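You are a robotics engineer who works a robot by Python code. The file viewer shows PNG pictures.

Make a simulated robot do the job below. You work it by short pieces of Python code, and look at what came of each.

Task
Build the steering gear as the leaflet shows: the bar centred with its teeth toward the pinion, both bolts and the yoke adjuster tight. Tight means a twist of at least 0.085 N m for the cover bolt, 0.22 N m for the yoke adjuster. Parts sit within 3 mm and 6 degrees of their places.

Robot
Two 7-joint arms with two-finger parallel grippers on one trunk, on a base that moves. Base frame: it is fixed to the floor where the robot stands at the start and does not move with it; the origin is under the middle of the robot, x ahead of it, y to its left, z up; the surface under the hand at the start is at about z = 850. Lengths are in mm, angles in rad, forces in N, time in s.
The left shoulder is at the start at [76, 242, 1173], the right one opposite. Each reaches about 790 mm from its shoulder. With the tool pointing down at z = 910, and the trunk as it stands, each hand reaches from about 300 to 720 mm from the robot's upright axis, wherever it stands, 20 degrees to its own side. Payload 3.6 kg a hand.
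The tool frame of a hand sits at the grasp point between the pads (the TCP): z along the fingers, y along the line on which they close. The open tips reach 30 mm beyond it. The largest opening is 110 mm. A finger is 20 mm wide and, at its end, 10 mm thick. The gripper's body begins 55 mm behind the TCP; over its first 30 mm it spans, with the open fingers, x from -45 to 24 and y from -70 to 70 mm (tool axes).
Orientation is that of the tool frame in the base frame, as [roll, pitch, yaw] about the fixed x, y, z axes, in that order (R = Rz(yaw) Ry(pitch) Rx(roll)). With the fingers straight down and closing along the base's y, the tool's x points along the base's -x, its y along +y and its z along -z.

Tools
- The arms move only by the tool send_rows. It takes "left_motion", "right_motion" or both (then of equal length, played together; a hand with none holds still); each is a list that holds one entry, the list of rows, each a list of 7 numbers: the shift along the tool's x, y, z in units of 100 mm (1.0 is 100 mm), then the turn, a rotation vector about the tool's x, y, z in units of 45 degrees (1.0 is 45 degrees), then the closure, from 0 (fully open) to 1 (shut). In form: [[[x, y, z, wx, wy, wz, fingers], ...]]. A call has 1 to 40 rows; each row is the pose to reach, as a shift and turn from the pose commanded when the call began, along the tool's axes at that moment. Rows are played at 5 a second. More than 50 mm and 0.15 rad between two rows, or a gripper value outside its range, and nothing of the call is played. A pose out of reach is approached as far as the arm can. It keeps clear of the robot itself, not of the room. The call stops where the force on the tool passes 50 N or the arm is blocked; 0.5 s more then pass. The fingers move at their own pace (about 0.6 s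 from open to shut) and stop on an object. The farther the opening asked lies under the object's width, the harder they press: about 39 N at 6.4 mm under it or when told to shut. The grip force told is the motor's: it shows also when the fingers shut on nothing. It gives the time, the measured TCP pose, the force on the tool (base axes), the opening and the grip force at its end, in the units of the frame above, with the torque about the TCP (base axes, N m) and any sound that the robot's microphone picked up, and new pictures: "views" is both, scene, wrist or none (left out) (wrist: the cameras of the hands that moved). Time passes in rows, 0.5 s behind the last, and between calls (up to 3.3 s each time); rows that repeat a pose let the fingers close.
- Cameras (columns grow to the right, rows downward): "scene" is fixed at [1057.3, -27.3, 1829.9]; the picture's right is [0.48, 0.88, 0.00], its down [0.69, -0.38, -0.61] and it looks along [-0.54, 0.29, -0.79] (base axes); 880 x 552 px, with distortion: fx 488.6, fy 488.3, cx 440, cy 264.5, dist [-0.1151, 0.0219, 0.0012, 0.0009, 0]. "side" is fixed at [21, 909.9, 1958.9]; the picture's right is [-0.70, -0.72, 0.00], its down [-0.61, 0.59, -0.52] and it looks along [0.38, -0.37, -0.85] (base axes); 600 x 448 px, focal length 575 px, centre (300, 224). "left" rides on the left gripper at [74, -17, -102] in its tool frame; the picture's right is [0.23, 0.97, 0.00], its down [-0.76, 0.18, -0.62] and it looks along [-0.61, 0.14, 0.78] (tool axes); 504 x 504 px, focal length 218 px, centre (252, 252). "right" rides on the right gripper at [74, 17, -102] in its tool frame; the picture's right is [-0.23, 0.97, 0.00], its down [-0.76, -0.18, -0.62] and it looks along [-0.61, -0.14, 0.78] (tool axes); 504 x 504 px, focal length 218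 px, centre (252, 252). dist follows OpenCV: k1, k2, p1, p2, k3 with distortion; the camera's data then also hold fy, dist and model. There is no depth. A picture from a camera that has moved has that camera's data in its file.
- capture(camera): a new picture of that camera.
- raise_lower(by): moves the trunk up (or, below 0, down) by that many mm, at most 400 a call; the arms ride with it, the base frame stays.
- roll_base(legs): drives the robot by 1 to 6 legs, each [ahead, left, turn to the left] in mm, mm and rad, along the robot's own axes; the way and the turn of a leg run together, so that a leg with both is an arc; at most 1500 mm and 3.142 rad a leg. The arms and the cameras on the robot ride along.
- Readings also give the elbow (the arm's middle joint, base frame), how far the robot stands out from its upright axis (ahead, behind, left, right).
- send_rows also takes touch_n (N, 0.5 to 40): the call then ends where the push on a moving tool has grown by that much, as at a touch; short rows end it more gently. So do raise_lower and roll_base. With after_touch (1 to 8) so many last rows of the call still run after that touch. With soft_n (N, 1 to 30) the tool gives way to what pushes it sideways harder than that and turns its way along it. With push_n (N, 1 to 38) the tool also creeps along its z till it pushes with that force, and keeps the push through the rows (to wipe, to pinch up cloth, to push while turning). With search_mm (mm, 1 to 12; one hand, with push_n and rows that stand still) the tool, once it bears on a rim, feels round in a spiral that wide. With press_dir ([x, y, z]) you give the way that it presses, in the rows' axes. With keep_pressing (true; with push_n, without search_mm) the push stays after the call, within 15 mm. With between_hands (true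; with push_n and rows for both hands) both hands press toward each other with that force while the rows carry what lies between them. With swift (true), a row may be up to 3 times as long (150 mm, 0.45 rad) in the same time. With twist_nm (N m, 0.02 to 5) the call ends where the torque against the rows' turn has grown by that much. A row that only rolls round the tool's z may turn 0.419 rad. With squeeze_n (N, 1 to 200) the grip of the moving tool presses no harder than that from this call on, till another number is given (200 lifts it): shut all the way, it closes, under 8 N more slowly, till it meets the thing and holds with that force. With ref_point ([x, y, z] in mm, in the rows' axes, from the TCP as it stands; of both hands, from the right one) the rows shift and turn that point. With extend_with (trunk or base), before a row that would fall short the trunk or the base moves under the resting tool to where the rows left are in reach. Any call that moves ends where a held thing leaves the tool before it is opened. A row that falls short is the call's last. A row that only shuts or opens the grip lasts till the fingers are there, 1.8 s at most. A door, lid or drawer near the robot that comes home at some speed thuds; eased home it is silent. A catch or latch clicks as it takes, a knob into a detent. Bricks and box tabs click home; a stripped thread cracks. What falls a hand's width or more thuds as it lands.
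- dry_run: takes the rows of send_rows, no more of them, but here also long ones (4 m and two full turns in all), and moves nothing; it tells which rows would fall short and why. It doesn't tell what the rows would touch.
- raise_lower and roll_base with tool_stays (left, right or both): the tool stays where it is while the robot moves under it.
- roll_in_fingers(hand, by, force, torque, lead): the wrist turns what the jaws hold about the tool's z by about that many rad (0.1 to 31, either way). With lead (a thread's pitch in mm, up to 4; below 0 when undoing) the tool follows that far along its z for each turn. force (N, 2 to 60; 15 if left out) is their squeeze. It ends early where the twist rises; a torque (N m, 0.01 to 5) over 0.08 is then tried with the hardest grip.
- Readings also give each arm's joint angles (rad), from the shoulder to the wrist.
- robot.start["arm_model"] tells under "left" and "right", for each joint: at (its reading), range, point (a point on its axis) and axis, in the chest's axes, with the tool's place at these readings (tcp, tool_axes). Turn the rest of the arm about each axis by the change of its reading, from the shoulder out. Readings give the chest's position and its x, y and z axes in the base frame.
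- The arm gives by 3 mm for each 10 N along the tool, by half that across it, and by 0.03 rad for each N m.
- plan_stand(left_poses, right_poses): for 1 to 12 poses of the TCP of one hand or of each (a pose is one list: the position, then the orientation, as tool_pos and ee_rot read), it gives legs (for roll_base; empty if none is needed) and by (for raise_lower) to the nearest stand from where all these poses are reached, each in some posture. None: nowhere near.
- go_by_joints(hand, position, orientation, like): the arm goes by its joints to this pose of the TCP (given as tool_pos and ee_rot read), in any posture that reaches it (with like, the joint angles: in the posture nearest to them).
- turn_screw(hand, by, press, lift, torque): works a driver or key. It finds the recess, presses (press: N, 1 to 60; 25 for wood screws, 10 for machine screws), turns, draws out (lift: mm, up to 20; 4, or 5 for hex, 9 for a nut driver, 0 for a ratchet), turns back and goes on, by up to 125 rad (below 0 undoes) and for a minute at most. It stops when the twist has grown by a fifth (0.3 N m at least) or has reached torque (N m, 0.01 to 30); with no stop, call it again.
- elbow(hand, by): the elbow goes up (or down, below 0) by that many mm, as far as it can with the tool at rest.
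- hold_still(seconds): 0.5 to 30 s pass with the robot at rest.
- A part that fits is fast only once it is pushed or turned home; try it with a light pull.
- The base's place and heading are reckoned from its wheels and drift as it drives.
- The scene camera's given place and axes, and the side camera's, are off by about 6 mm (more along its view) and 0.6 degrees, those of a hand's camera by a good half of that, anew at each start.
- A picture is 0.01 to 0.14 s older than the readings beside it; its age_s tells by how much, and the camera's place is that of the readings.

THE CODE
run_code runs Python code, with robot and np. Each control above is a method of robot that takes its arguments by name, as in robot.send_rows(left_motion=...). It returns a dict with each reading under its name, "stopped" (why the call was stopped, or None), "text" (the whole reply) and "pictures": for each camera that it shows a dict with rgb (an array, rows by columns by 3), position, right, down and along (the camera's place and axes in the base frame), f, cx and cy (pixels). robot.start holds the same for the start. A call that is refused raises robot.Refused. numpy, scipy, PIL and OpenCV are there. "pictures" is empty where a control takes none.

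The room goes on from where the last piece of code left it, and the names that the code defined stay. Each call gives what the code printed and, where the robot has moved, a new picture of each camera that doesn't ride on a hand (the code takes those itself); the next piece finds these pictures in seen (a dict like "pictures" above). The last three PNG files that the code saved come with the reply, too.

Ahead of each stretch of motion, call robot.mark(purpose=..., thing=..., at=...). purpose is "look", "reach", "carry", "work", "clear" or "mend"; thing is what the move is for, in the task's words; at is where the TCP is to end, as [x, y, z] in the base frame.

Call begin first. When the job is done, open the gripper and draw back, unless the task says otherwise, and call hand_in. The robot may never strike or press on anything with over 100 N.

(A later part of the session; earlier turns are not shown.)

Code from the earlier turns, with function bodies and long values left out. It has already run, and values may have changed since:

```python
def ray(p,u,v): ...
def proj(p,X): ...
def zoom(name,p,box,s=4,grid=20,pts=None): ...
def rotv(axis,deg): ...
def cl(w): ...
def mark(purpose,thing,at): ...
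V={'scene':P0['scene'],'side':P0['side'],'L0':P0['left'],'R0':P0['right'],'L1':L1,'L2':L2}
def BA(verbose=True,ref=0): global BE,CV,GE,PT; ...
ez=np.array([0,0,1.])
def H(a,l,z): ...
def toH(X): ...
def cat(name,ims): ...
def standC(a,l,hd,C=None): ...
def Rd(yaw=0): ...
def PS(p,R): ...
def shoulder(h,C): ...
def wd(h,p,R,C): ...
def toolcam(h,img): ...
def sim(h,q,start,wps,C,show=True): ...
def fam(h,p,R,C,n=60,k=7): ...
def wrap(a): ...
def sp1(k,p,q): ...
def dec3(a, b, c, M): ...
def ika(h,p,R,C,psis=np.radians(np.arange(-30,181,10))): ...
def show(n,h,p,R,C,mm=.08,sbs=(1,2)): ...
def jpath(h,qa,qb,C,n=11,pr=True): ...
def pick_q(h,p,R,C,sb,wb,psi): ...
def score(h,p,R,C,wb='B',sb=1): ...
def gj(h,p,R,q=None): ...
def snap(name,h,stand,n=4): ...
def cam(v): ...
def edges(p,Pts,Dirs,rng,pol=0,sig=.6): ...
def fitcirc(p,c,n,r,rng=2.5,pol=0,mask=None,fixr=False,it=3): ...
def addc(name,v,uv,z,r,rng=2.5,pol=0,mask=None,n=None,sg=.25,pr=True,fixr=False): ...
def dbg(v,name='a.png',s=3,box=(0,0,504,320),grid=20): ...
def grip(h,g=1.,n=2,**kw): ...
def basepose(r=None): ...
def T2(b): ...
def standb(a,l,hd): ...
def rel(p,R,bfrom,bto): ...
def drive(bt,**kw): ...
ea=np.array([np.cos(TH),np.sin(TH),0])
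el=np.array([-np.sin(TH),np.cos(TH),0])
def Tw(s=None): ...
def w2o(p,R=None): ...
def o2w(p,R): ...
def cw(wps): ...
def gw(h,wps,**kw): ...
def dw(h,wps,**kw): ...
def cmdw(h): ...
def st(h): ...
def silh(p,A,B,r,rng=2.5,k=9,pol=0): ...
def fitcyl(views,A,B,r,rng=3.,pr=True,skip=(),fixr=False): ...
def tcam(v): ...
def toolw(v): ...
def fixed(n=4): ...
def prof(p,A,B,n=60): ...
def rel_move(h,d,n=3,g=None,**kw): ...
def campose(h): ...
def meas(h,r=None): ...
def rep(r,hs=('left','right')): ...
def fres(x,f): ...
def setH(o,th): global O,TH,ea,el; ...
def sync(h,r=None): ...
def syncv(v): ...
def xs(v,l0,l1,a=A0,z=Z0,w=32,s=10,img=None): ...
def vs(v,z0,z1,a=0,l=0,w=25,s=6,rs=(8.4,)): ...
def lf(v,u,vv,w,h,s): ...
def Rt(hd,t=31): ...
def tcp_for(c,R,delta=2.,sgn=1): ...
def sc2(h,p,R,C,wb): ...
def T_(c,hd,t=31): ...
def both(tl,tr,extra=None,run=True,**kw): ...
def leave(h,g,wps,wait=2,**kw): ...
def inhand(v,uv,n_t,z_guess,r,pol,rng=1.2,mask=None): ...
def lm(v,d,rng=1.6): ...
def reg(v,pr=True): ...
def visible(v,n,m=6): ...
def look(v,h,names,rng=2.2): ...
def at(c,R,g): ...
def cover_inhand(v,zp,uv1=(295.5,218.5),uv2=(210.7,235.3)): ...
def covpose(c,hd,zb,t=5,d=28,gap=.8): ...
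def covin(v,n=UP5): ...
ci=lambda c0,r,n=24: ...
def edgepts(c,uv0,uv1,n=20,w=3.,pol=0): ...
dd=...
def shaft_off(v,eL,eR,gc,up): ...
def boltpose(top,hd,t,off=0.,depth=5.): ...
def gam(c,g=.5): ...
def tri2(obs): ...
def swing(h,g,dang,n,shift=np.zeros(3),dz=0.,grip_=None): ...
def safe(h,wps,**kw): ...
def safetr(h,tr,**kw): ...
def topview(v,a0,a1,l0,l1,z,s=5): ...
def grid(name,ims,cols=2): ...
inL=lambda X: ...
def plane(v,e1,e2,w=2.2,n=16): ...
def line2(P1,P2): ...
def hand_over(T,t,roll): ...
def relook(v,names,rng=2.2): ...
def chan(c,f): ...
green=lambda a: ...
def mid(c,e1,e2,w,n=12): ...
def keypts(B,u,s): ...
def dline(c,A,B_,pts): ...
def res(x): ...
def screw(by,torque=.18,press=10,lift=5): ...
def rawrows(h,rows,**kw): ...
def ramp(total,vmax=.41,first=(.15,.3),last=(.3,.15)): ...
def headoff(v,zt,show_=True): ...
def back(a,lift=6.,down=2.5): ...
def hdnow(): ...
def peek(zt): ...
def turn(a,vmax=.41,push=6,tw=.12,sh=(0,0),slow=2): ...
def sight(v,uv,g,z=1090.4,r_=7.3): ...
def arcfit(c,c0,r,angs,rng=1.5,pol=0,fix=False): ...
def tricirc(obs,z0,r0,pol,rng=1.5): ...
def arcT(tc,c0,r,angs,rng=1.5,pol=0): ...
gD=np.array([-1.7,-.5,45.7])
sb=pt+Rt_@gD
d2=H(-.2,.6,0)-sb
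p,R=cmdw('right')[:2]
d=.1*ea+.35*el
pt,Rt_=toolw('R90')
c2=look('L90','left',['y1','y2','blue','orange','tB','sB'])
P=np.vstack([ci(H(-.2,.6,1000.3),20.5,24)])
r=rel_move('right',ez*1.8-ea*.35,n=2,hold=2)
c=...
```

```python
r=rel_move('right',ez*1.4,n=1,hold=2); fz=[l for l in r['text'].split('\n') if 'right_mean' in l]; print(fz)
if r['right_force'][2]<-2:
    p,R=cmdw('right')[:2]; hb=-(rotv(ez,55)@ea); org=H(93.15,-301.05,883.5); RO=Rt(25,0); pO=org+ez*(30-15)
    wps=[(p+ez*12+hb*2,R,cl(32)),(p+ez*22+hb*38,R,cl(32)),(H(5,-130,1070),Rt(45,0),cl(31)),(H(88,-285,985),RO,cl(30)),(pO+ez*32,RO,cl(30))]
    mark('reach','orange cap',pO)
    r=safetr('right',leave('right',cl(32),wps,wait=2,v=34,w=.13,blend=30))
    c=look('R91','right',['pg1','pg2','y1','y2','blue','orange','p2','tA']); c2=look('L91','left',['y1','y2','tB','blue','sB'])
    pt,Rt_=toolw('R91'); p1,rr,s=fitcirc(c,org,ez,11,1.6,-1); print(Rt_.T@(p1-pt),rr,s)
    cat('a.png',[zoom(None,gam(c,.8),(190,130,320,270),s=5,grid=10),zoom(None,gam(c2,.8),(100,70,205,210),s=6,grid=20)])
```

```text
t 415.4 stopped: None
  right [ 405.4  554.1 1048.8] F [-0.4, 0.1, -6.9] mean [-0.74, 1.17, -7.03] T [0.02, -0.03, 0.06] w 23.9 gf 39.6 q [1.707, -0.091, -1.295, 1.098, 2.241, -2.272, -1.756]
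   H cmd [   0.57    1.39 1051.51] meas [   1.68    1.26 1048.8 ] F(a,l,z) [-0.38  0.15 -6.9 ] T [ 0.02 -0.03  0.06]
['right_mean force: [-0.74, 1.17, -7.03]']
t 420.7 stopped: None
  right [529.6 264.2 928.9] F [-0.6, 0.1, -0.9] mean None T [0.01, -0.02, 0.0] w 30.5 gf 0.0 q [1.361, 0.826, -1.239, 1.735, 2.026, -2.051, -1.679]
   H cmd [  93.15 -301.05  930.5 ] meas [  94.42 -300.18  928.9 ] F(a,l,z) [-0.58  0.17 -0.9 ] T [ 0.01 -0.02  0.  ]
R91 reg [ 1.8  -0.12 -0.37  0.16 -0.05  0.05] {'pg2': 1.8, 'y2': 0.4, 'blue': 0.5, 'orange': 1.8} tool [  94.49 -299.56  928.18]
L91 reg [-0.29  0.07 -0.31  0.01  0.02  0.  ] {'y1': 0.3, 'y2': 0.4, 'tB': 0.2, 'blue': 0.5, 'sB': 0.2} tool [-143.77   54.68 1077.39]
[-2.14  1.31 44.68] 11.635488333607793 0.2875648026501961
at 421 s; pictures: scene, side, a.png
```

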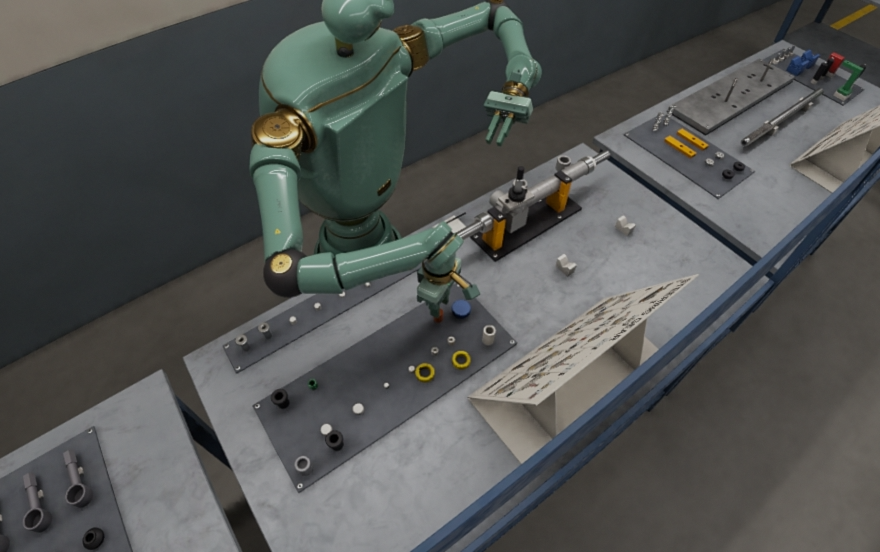

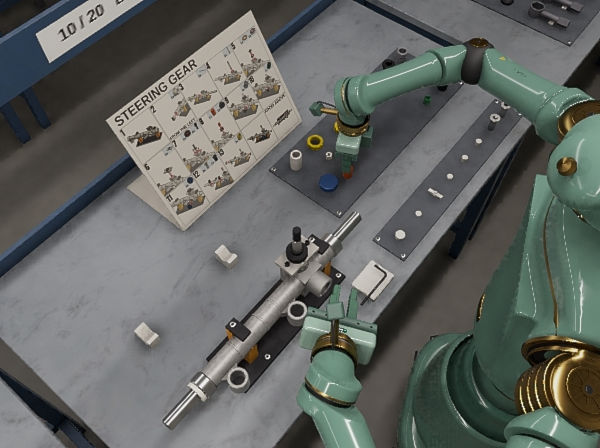

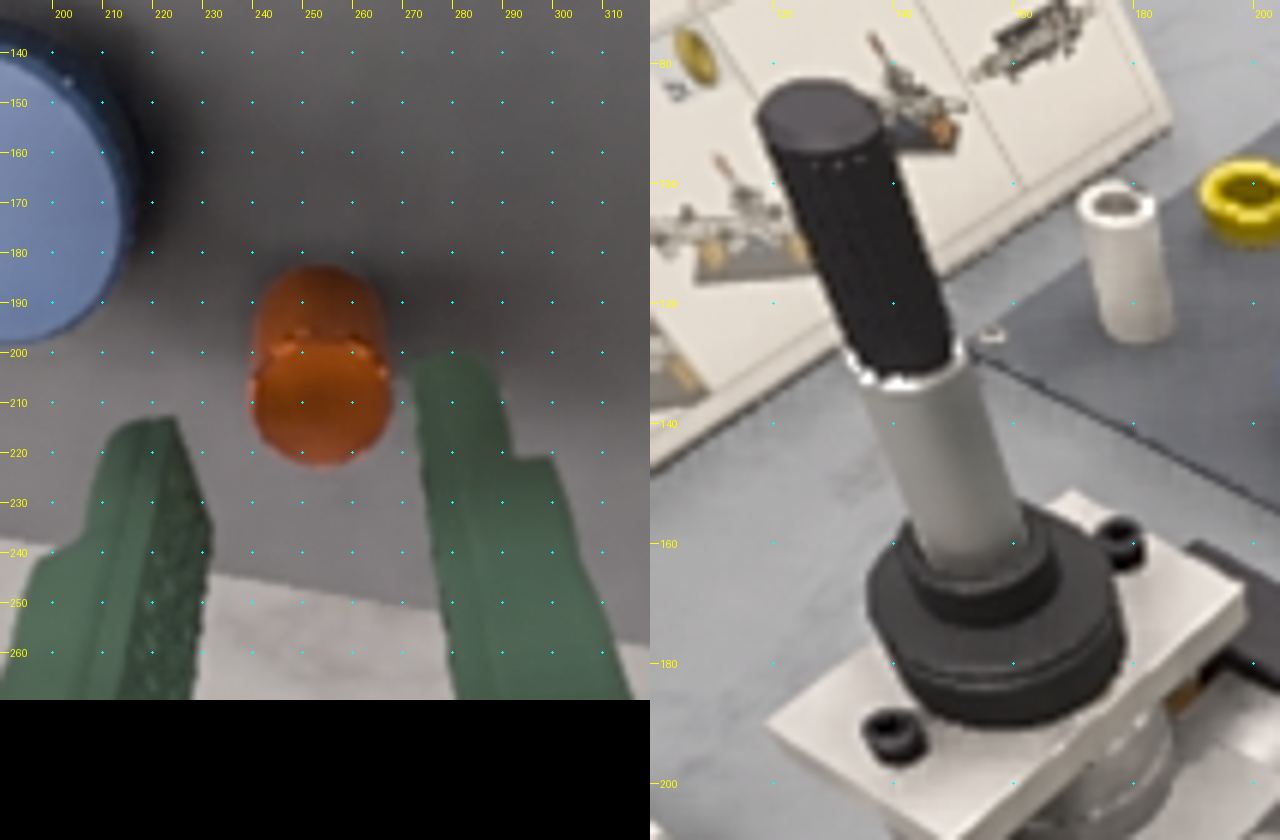

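```python
p,R=cmdw('right')[:2]; d=R@np.array([-1.8,1.7,0])
r=safe('right',[(p+d-ez*12,R,cl(30)),(p+d-ez*29.7,R,cl(30))],v=12,blend=5)
r=grip('right',1.,2); st('right')
c=look('R92','right',['y2','blue']); zt=toolw('R92')[0][2]; print('tcp z',zt)
mark('carry','orange cap',H(0,0,1107))
r=rel_move('right',ez*30,n=3)
snap('R93','right',3); tc=tcam('R93')
print(arcT(tc,np.array([0,-.4,15.]),11,np.arange(110,250,10),pol=0),arcT(tc,np.array([0,-.4,44.]),11,np.arange(-60,60,10),pol=0))
cat('a.png',[zoom(None,gam(V[v],.8),(215,175,290,260),s=9,grid=10) for v in ('R92','R93')])
```

```text
t 422.0 stopped: None
  right [528.8 263.5 901.2] F [-0.9, 0.0, 0.2] mean None T [0.0, 0.01, 0.0] w 30.5 gf 0.0 q [1.292, 0.819, -1.23, 1.716, 1.941, -1.99, -1.73]
   H cmd [  92.24 -303.35  900.8 ] meas [  93.55 -300.79  901.2 ] F(a,l,z) [-0.89  0.11  0.2 ] T [0.   0.01 0.  ]
t 422.8 stopped: None
  right [529.2 261.7 900.7] F [0.0, 0.5, -0.6] mean [0.11, -0.08, 0.27] T [-0.03, 0.03, 0.01] w 20.9 gf 38.8 q [1.29, 0.82, -1.229, 1.717, 1.941, -1.99, -1.731]
   H cmd [  92.24 -303.35  900.8 ] meas [  93.76 -302.62  900.7 ] F(a,l,z) [ 0.06  0.5  -0.6 ] T [-0.03  0.03  0.01]
R92 reg [ 1.77 -0.5  -0.84 -0.03 -0.08 -0.  ] {'blue': 0.1} tool [  94.52 -301.88  899.54]
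tcp z 899.5351809943593
t 423.8 stopped: None
  right [529.1 261.7 931.5] F [0.1, 0.5, 0.2] mean None T [-0.03, 0.02, 0.0] w 20.9 gf 39.0 q [1.363, 0.836, -1.237, 1.744, 2.035, -2.053, -1.679]
   H cmd [  92.24 -303.35  930.8 ] meas [  93.66 -302.61  931.5 ] F(a,l,z) [0.16 0.48 0.2 ] T [-0.03  0.02  0.  ]
(array([-0.95, -0.32, 15.  ]), np.float64(9.63), np.float64(0.2)) (array([-1.52, -0.05, 44.  ]), np.float64(11.26), np.float64(0.08))
at 424 s; pictures: scene, side, a.png
```

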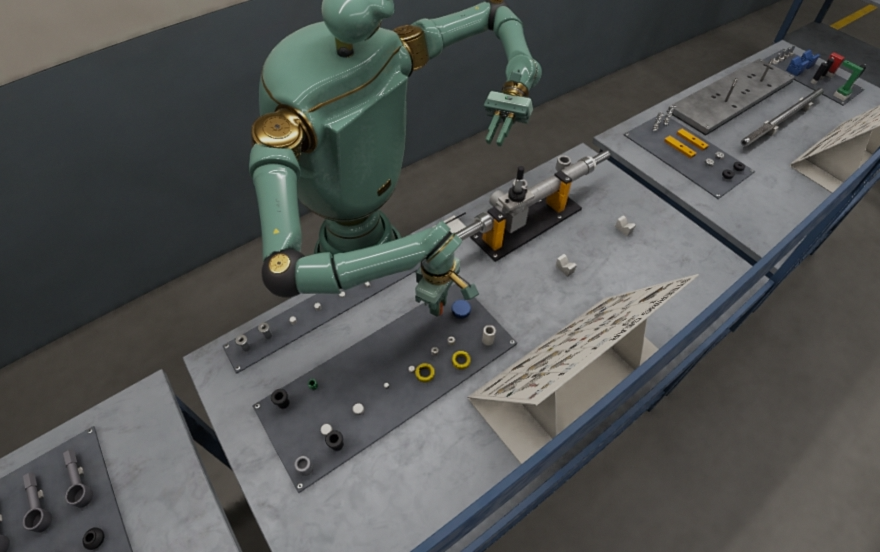

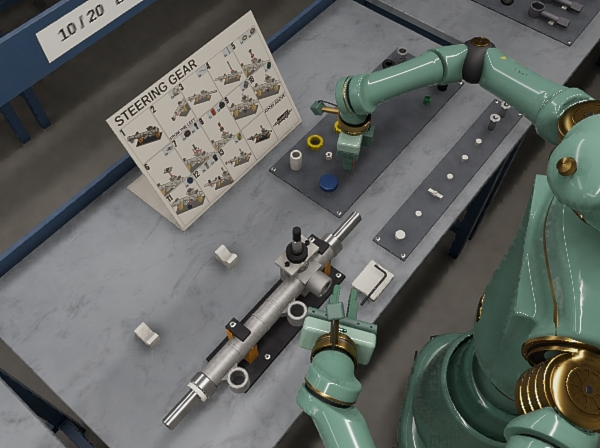

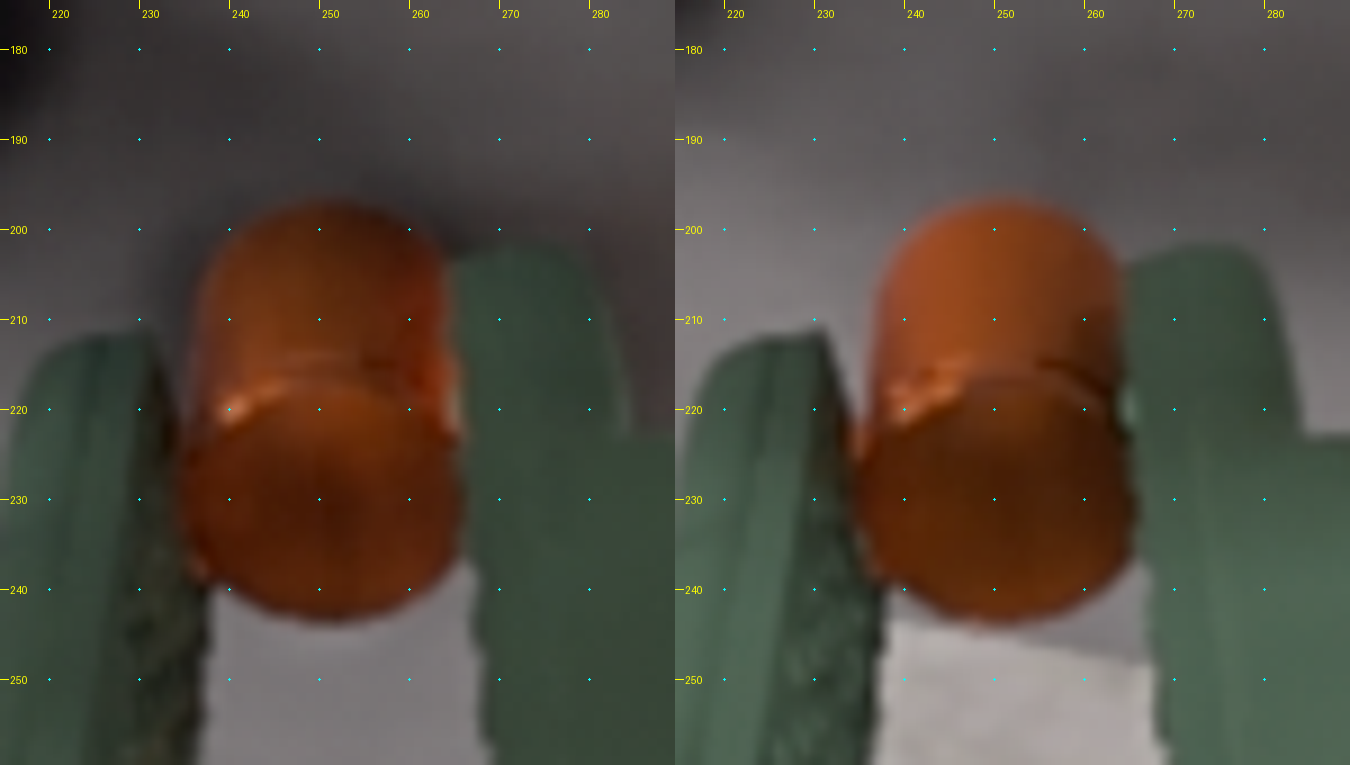

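```python
import inspect
st('right'); st('left')
print(cmdw('right'))
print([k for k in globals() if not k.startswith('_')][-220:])
c=robot.capture(camera='right'); 
cR=c['pictures']['right']; cL=robot.capture(camera='left')['pictures']['left']; cS=robot.capture(camera='scene')['pictures']['scene']
cat('a.png',[zoom(None,cR,(0,0,504,504),1.5,0),zoom(None,cL,(0,0,504,504),1.5,0)])
zoom('b.png',cS,(0,0,880,552),1.6,0)
```

```text
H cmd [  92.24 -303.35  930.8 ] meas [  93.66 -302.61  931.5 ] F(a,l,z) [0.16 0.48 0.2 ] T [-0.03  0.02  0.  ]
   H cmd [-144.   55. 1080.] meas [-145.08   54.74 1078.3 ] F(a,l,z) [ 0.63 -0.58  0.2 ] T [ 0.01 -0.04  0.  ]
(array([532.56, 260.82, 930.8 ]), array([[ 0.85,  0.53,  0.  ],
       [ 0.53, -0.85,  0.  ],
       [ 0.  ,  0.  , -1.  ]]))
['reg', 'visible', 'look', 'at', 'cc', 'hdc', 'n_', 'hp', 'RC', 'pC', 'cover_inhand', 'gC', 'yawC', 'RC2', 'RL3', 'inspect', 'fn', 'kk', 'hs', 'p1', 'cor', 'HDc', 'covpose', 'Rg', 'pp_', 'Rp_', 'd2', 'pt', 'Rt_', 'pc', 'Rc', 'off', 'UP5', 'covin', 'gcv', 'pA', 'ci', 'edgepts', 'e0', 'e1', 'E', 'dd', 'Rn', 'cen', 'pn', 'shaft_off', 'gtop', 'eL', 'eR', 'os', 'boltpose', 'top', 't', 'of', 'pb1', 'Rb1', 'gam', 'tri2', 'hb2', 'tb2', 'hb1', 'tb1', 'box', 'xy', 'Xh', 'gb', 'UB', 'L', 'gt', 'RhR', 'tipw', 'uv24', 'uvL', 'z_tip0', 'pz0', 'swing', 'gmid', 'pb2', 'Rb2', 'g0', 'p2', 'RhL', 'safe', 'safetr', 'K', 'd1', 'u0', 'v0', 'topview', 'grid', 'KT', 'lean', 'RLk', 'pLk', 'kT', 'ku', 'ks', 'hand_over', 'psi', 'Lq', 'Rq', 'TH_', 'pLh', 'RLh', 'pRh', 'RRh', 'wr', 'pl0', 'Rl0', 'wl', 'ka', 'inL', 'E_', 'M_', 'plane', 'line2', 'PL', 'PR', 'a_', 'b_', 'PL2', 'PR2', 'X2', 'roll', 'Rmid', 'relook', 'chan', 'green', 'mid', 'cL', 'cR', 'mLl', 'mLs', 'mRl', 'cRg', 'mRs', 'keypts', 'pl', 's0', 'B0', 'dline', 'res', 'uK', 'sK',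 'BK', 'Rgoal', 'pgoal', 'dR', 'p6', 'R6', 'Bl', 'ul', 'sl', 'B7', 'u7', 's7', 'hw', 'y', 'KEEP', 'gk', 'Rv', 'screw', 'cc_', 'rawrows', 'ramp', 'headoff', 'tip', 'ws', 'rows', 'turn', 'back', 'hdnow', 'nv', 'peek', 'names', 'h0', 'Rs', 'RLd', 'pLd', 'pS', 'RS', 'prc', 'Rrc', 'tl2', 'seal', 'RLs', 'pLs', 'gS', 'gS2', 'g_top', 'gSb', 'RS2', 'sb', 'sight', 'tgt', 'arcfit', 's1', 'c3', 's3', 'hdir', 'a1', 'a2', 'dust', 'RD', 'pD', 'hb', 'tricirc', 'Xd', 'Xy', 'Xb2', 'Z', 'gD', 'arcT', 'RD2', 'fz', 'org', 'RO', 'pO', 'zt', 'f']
at 424 s; pictures: a.png, b.png
```

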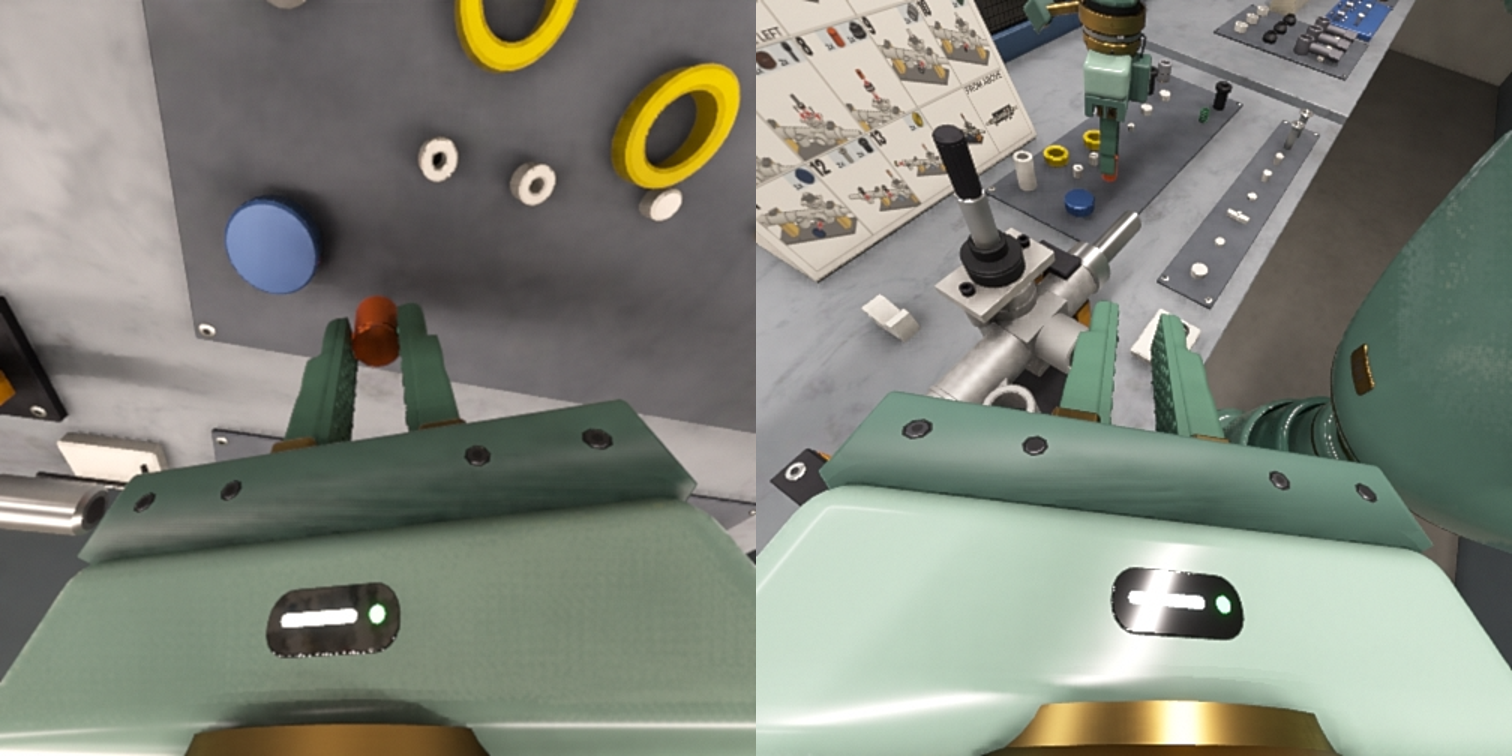

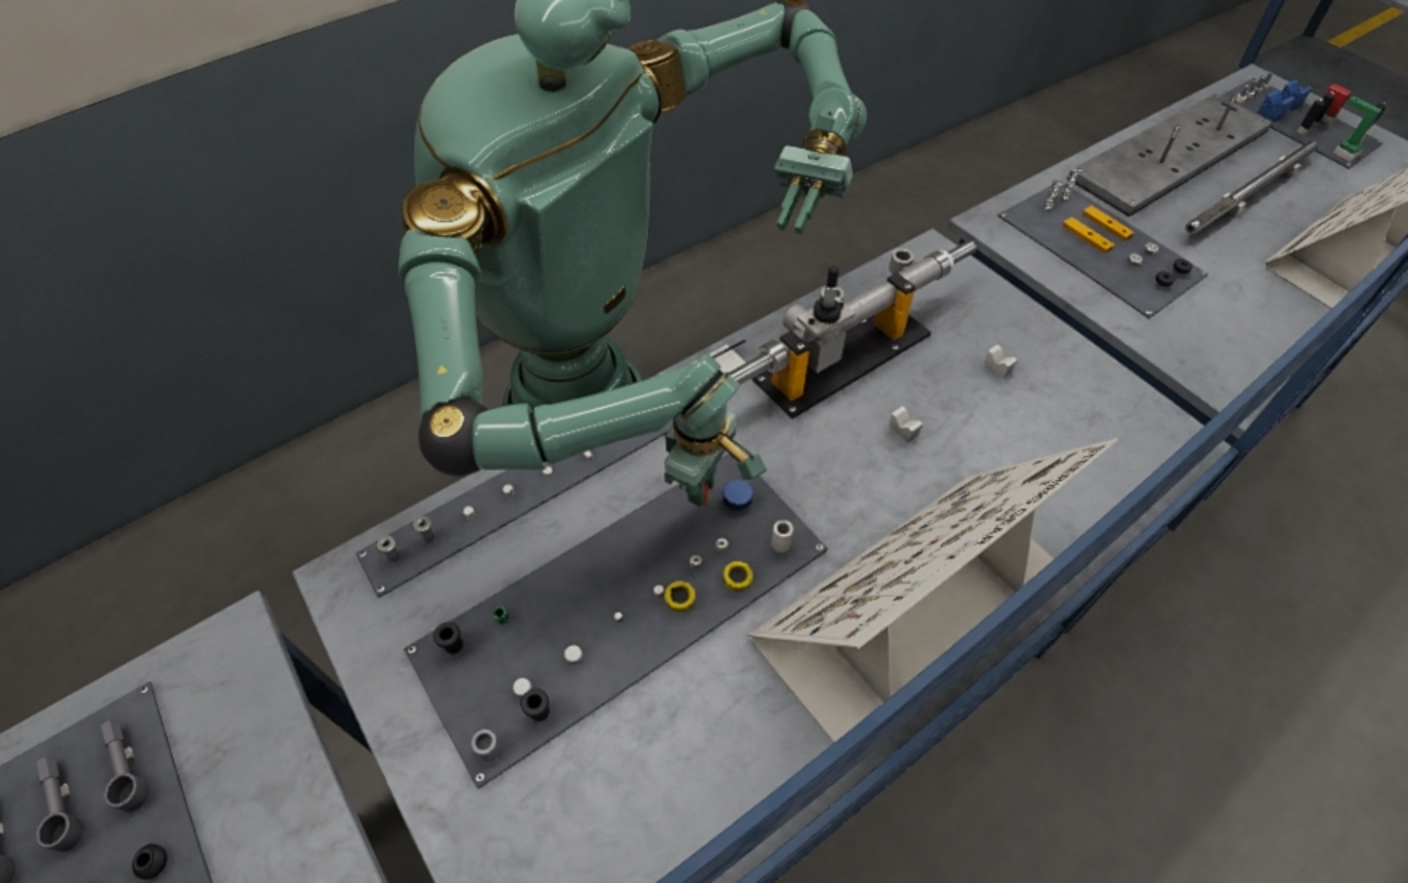

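```python
RO2=Rt(55,0)
gO=np.array([-1.2,-0.3,45.])
pgoal=H(0.3,0.6,1102)-RO2@gO
print(toH(pgoal))
mark('carry','orange cap',H(0.3,0.6,1093)-RO2@np.array([-1.2,-0.3,15.5]))
r=safe('right',[(H(70,-230,1090),Rt(33,0),1.),(H(10,-50,1165),Rt(52,0),1.),(pgoal,RO2,1.)],v=40,blend=50)
print(r['stopped'] if r else None)
cR=look('R94','right',['ear1','clR','clL','ear2','fA','fB','fC','fD'])
cL=look('L94','left',['y1','y2','blue','tB','sB'])
cat('a.png',[zoom(None,cR,(170,140,330,300),5,20),zoom(None,cL,(80,10,240,170),5,20)])
```

```text
[   1.23    1.41 1147.  ]
t 426.7 stopped: None
  right [ 404.7  555.9 1146.8] F [0.6, -0.4, 0.5] mean None T [-0.02, 0.0, -0.01] w 20.9 gf 39.0 q [1.948, -0.15, -1.311, 0.913, 2.52, -2.407, -1.742]
   H cmd [   1.23    1.41 1147.  ] meas [   1.17    3.13 1146.8 ] F(a,l,z) [ 0.55 -0.47  0.5 ] T [-0.02  0.   -0.01]
None
R94 reg [ 1.18 -0.69  0.44  0.29  0.05 -0.04] {'ear1': 0.6, 'clR': 0.5, 'clL': 0.5, 'ear2': 0.9, 'fA': 1.0, 'fB': 0.6, 'fC': 71.7, 'fD': 0.4} tool [   0.8     3.13 1145.74]
L94 reg [-0.3   0.3  -0.15  0.01  0.01 -0.04] {'y1': 0.1, 'y2': 0.2, 'blue': 0.2, 'tB': 0.2, 'sB': 0.3} tool [-143.76   54.99 1077.55]
at 427 s; pictures: scene, side, a.png
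```

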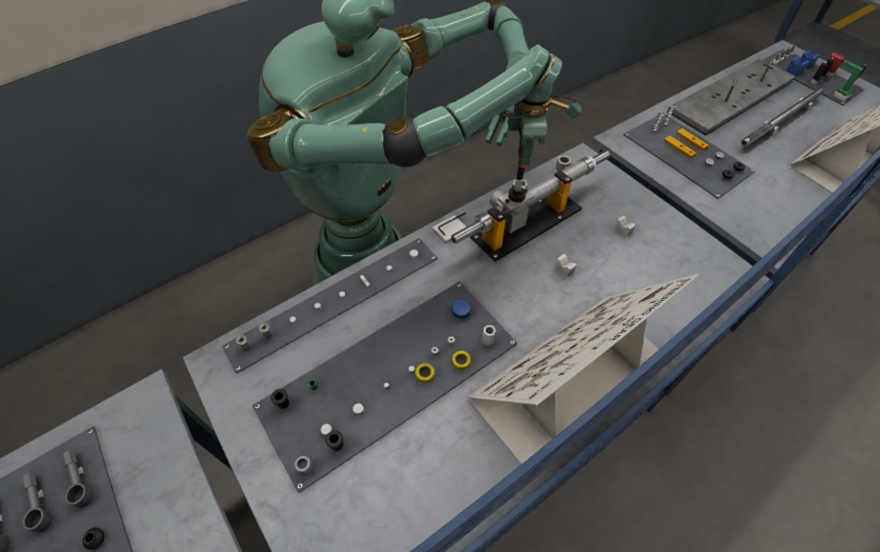

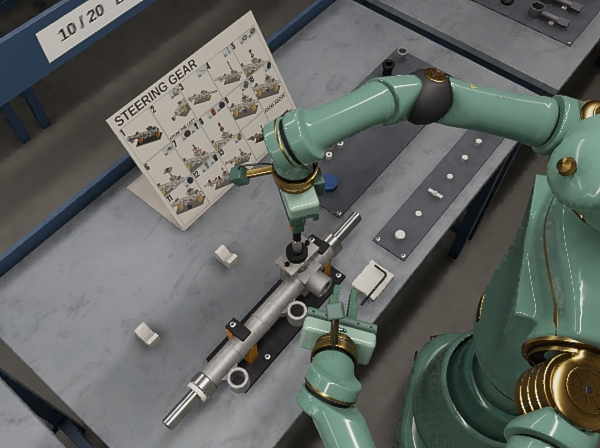

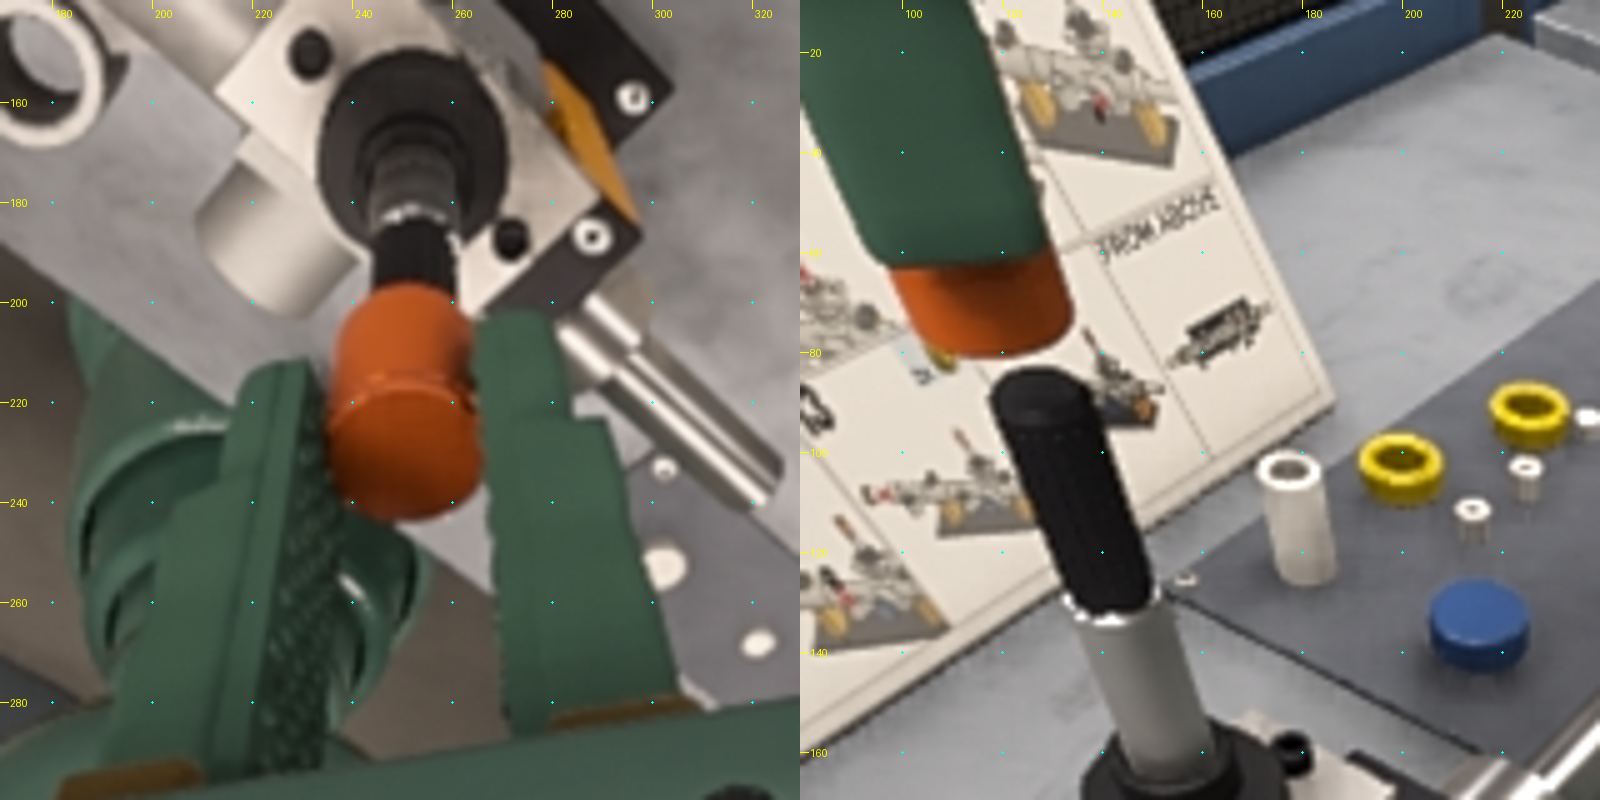

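```python
from scipy.ndimage import map_coordinates
def rowedge(c,v,u0,u1,f,sgn):
    im=c['rgb'].astype(float); g=f(im)
    us=np.arange(u0,u1,0.1); p=map_coordinates(g,[np.full_like(us,v),us],order=1)
    lo,hi=p[:8].mean(),p[-8:].mean(); m=(lo+hi)/2
    idx=np.where(np.diff(np.sign(p-m))!=0)[0]
    return us[idx[0 if sgn>0 else -1]] if len(idx) else np.nan
def az(c,u,v):
    d=ray(c,(u,v)) if True else None
    d=np.array(d[1] if isinstance(d,tuple) else d); return np.arctan2(d@el,d@ea)
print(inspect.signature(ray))
org=lambda im: im[...,0]-im[...,2]
gray=lambda im: im.mean(-1)
def sideoff(c,rowsL,rowsR,f,Xref):
    aL=[az(c,rowedge(c,v,u-3,u+3,f,1),v) for u,v in rowsL]; aR=[az(c,rowedge(c,v,u-3,u+3,f,-1),v) for u,v in rowsR]
    D=toH(Xref)[:2]-toH(c['position'])[:2]; d=np.linalg.norm(D); a0=np.arctan2(D[1],D[0])
    w=lambda a:((np.array(a)-a0+np.pi)%(2*np.pi)-np.pi)*d
    print(np.round(w(aL),2),np.round(w(aR),2)); m=(np.nanmedian(w(aL))+np.nanmedian(w(aR)))/2
    n=np.array([-np.sin(a0),np.cos(a0)]); print(' mid',round(m,2),'n',n.round(2),'dia',round(abs(np.nanmedian(w(aL))-np.nanmedian(w(aR))),2)); return m,n
X0=H(0.3,0.6,1090)
m1,n1=sideoff(cL,[(98.5,65),(99.5,67),(100.5,69),(101.5,71)],[(130.5,61),(131.3,63),(132,65),(133,68)],org,X0)
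m2,n2=sideoff(cL,[(118.5,94),(120,97),(121,100),(122,103),(123.5,106)],[(139,92),(140,95),(141,98),(142,101),(143,104)],gray,X0)
m3,n3=sideoff(cR,[(237.5,205),(237,207),(236.7,209),(236.5,211)],[(263,203),(263.5,205),(265.5,228),(265.5,230)],org,X0)
m4,n4=sideoff(cR,[(244,188),(244,190),(244,192),(244,194)],[(261,190),(261,192),(261,194),(261,196)],gray,X0)
dd=np.linalg.solve(np.array([n1,n3]),[m2-m1,m4-m3]); print('move',dd)
```

```text
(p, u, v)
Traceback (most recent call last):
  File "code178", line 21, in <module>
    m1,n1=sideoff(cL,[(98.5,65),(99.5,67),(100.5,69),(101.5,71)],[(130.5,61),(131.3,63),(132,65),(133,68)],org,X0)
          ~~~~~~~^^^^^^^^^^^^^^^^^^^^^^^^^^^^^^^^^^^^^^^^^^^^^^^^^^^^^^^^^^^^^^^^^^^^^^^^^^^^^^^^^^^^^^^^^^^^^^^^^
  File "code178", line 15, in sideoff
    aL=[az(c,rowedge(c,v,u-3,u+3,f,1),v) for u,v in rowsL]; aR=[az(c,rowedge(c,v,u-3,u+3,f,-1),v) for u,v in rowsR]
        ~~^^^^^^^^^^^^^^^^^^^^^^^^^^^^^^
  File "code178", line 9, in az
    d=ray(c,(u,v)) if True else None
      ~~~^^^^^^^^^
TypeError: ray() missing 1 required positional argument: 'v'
at 427 s; pictures: none, as the robot has not moved
```

```python
print(ray(cL,100,100))
def az(c,u,v):
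    if not np.isfinite(u): return np.nan
    d=ray(c,u,v); d=np.array(d[1] if isinstance(d,tuple) else d); return np.arctan2(d@el,d@ea)
m1,n1=sideoff(cL,[(98.5,65),(99.5,67),(100.5,69),(101.5,71)],[(130.5,61),(131.3,63),(132,65),(133,68)],org,X0)
m2,n2=sideoff(cL,[(118.5,94),(120,97),(121,100),(122,103),(123.5,106)],[(139,92),(140,95),(141,98),(142,101),(143,104)],gray,X0)
m3,n3=sideoff(cR,[(237.5,205),(237,207),(236.7,209),(236.5,211)],[(263,203),(263.5,205),(265.5,228),(265.5,230)],org,X0)
m4,n4=sideoff(cR,[(244,188),(244,190),(244,192),(244,194)],[(261,190),(261,192),(261,194),(261,196)],gray,X0)
dd=np.linalg.solve(np.array([n1,n3]),[m2-m1,m4-m3]); print('move',dd)
```

```text
(array([ 225.28,  644.34, 1189.21]), array([ 0.83, -0.33, -0.46]))
[12.28 12.32 12.31 12.3 ] [-9.   -8.58 -8.55 -8.57]
 mid 1.87 n [0.56 0.83] dia 20.88
[7.1  7.05 6.86 6.95 6.97] [-7.98 -7.91 -7.63 -7.71 -7.72]
 mid -0.37 n [0.56 0.83] dia 14.69
[-12.07 -12.44 -12.57 -12.54] [7.63 8.36 7.94 8.08]
 mid -2.24 n [ 0.68 -0.73] dia 20.5
[-9.71 -8.57 -7.74 -7.97] [6.4  6.88 6.58 6.7 ]
 mid -0.82 n [ 0.68 -0.73] dia 14.91
move [-0.48 -2.38]
at 427 s; pictures: none, as the robot has not moved
```

```python
r=rel_move('right',-0.4*ea-2.2*el-7.5*ez,3,touch_n=4)
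cR=look('R95','right',['ear1','clR','clL','ear2','fA','fB','fD'])
cL=look('L95','left',['y1','y2','blue','tB','sB'])
cat('a.png',[zoom(None,cR,(170,140,330,300),5,20),zoom(None,cL,(80,10,240,170),5,20)])
```

```text
t 427.7 stopped: None
  right [ 404.7  553.  1139.7] F [-0.4, 0.0, -0.2] mean None T [-0.02, -0.01, 0.0] w 20.9 gf 39.1 q [1.93, -0.131, -1.312, 0.951, 2.506, -2.395, -1.733]
   H cmd [   0.83   -0.79 1139.5 ] meas [   0.87    0.24 1139.7 ] F(a,l,z) [-0.4   0.05 -0.2 ] T [-0.02 -0.01  0.  ]
R95 reg [ 0.59  0.   -0.25  0.25  0.02  0.06] {'ear1': 0.5, 'clR': 0.4, 'clL': 0.4, 'ear2': 0.6, 'fA': 3.5, 'fB': 0.5, 'fD': 0.2} tool [   0.66    0.76 1138.88]
L95 reg [ 0.01  0.   -0.13  0.01  0.03 -0.02] {'y1': 0.1, 'y2': 0.2, 'blue': 0.2, 'tB': 0.1, 'sB': 0.2} tool [-143.48   54.94 1077.48]
at 428 s; pictures: scene, side, a.png
```

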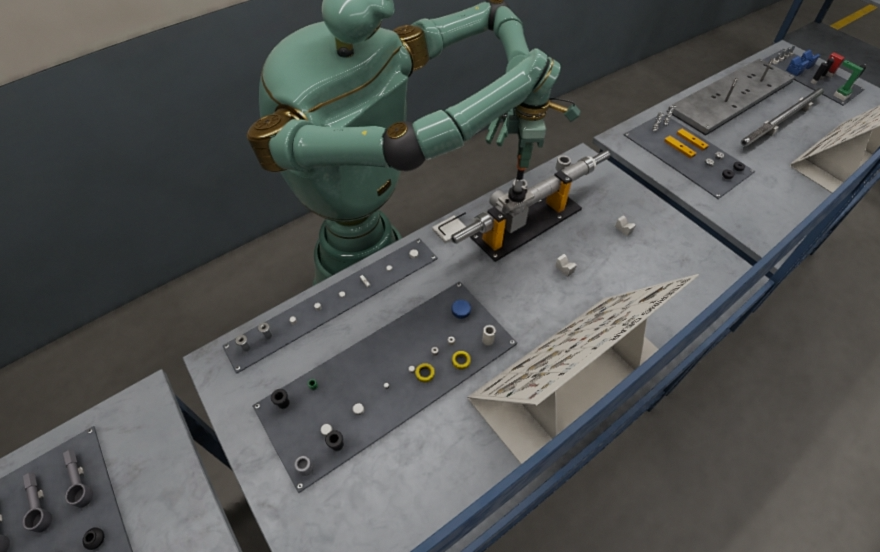

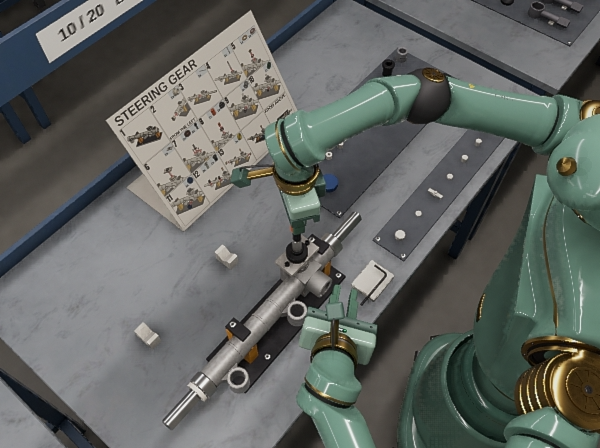

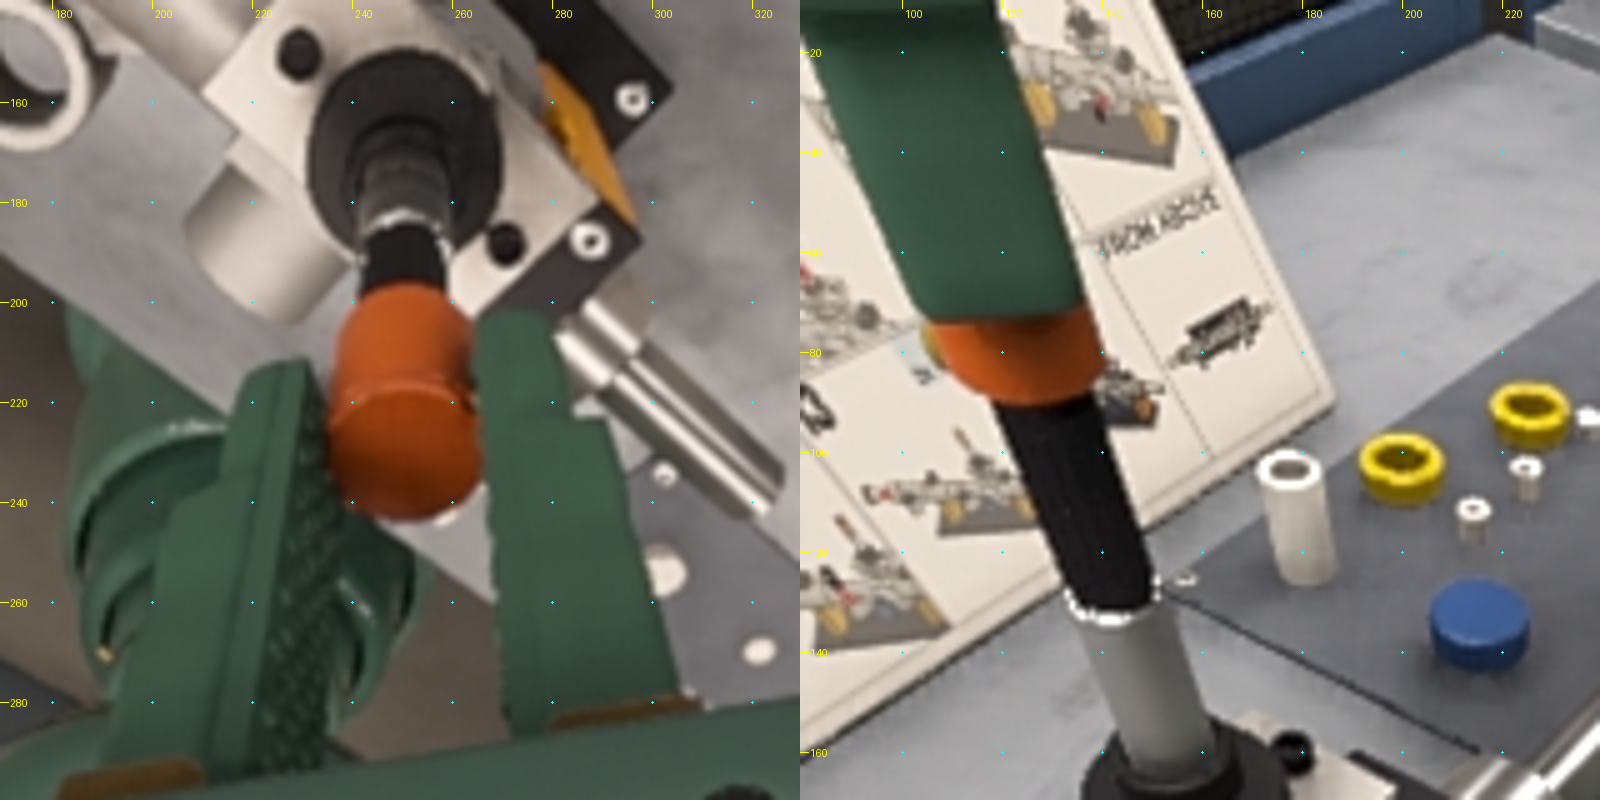

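```python
mark('work','orange cap',H(0.9,0.2,1107))
r=rel_move('right',-35*ez,12,touch_n=7); print([l for l in r['text'].split('\n') if 'heard' in l.lower()])
cL=look('L96','left',['y1','y2','blue','tB','sB'])
zoom('a.png',cL,(80,10,240,170),5,20)
```

```text
t 430.6 stopped: stopped in row 12 (right hand): the force on the tool changed by as much as was asked; the commanded pose now lies on the row's line, as far along as the tool got
  right [ 403.3  553.3 1111.9] F [0.3, 1.2, 2.2] mean None T [-0.03, 0.02, -0.02] w 20.9 gf 39.1 q [1.864, -0.113, -1.311, 1.011, 2.429, -2.349, -1.738]
   | heard: snap
   H cmd [  -1.6     0.56 1110.95] meas [  -0.49    0.69 1111.9 ] F(a,l,z) [0.44 1.15 2.2 ] T [-0.03  0.02 -0.02]
['heard: snap']
L96 reg [-0.18  0.29 -0.19  0.01  0.01 -0.04] {'y1': 0.0, 'y2': 0.2, 'blue': 0.2, 'tB': 0.2, 'sB': 0.3} tool [-143.82   55.16 1077.53]
at 431 s; pictures: scene, side, a.png
```

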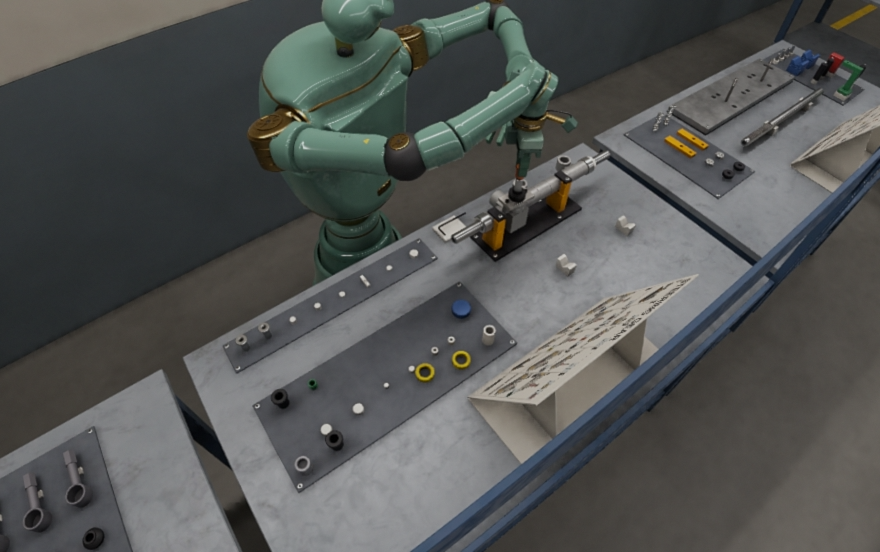

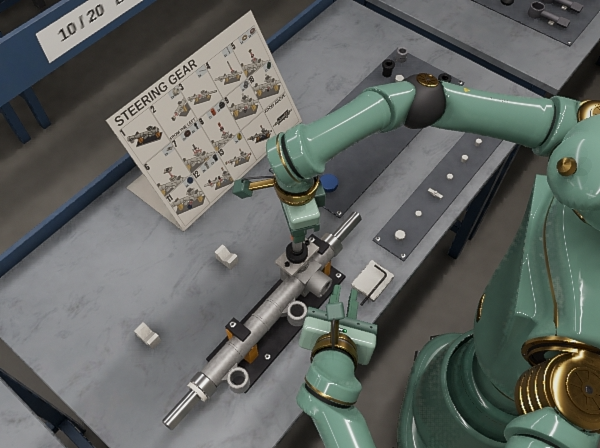

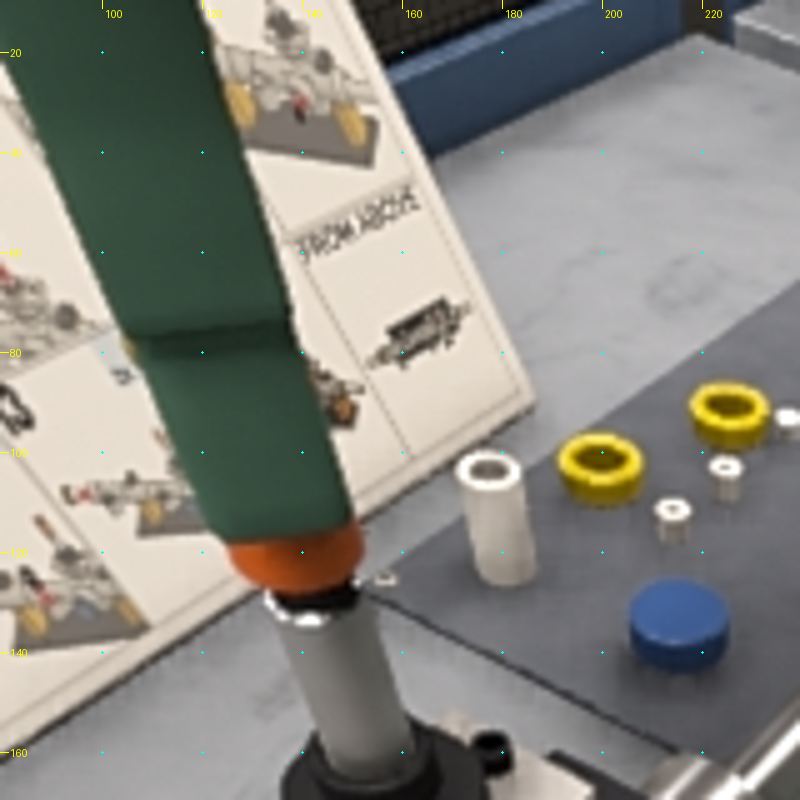

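```python
r=rel_move('right',-5*ez,4,touch_n=12)
cL=look('L97','left',['y1','y2','blue','tB','sB'])
zoom('a.png',cL,(100,80,200,180),7,20)
```

```text
t 432.3 stopped: stopped in row 4 (right hand): the force on the tool changed by as much as was asked; the commanded pose now lies on the row's line, as far along as the tool got
  right [ 403.5  553.4 1111.9] F [-1.1, 0.8, 1.9] mean None T [-0.04, 0.05, -0.01] w 20.9 gf 39.2 q [1.864, -0.115, -1.311, 1.007, 2.429, -2.349, -1.74]
   H cmd [  -1.21    0.47 1111.02] meas [  -0.28    0.77 1111.9 ] F(a,l,z) [-1.    0.93  1.9 ] T [-0.03  0.05 -0.01]
L97 reg [-0.34  0.48 -0.12  0.02 -0.02 -0.05] {'y1': 0.1, 'y2': 0.3, 'blue': 0.2, 'tB': 0.3, 'sB': 0.2} tool [-144.01   55.19 1077.7 ]
at 432 s; pictures: scene, side, a.png
```

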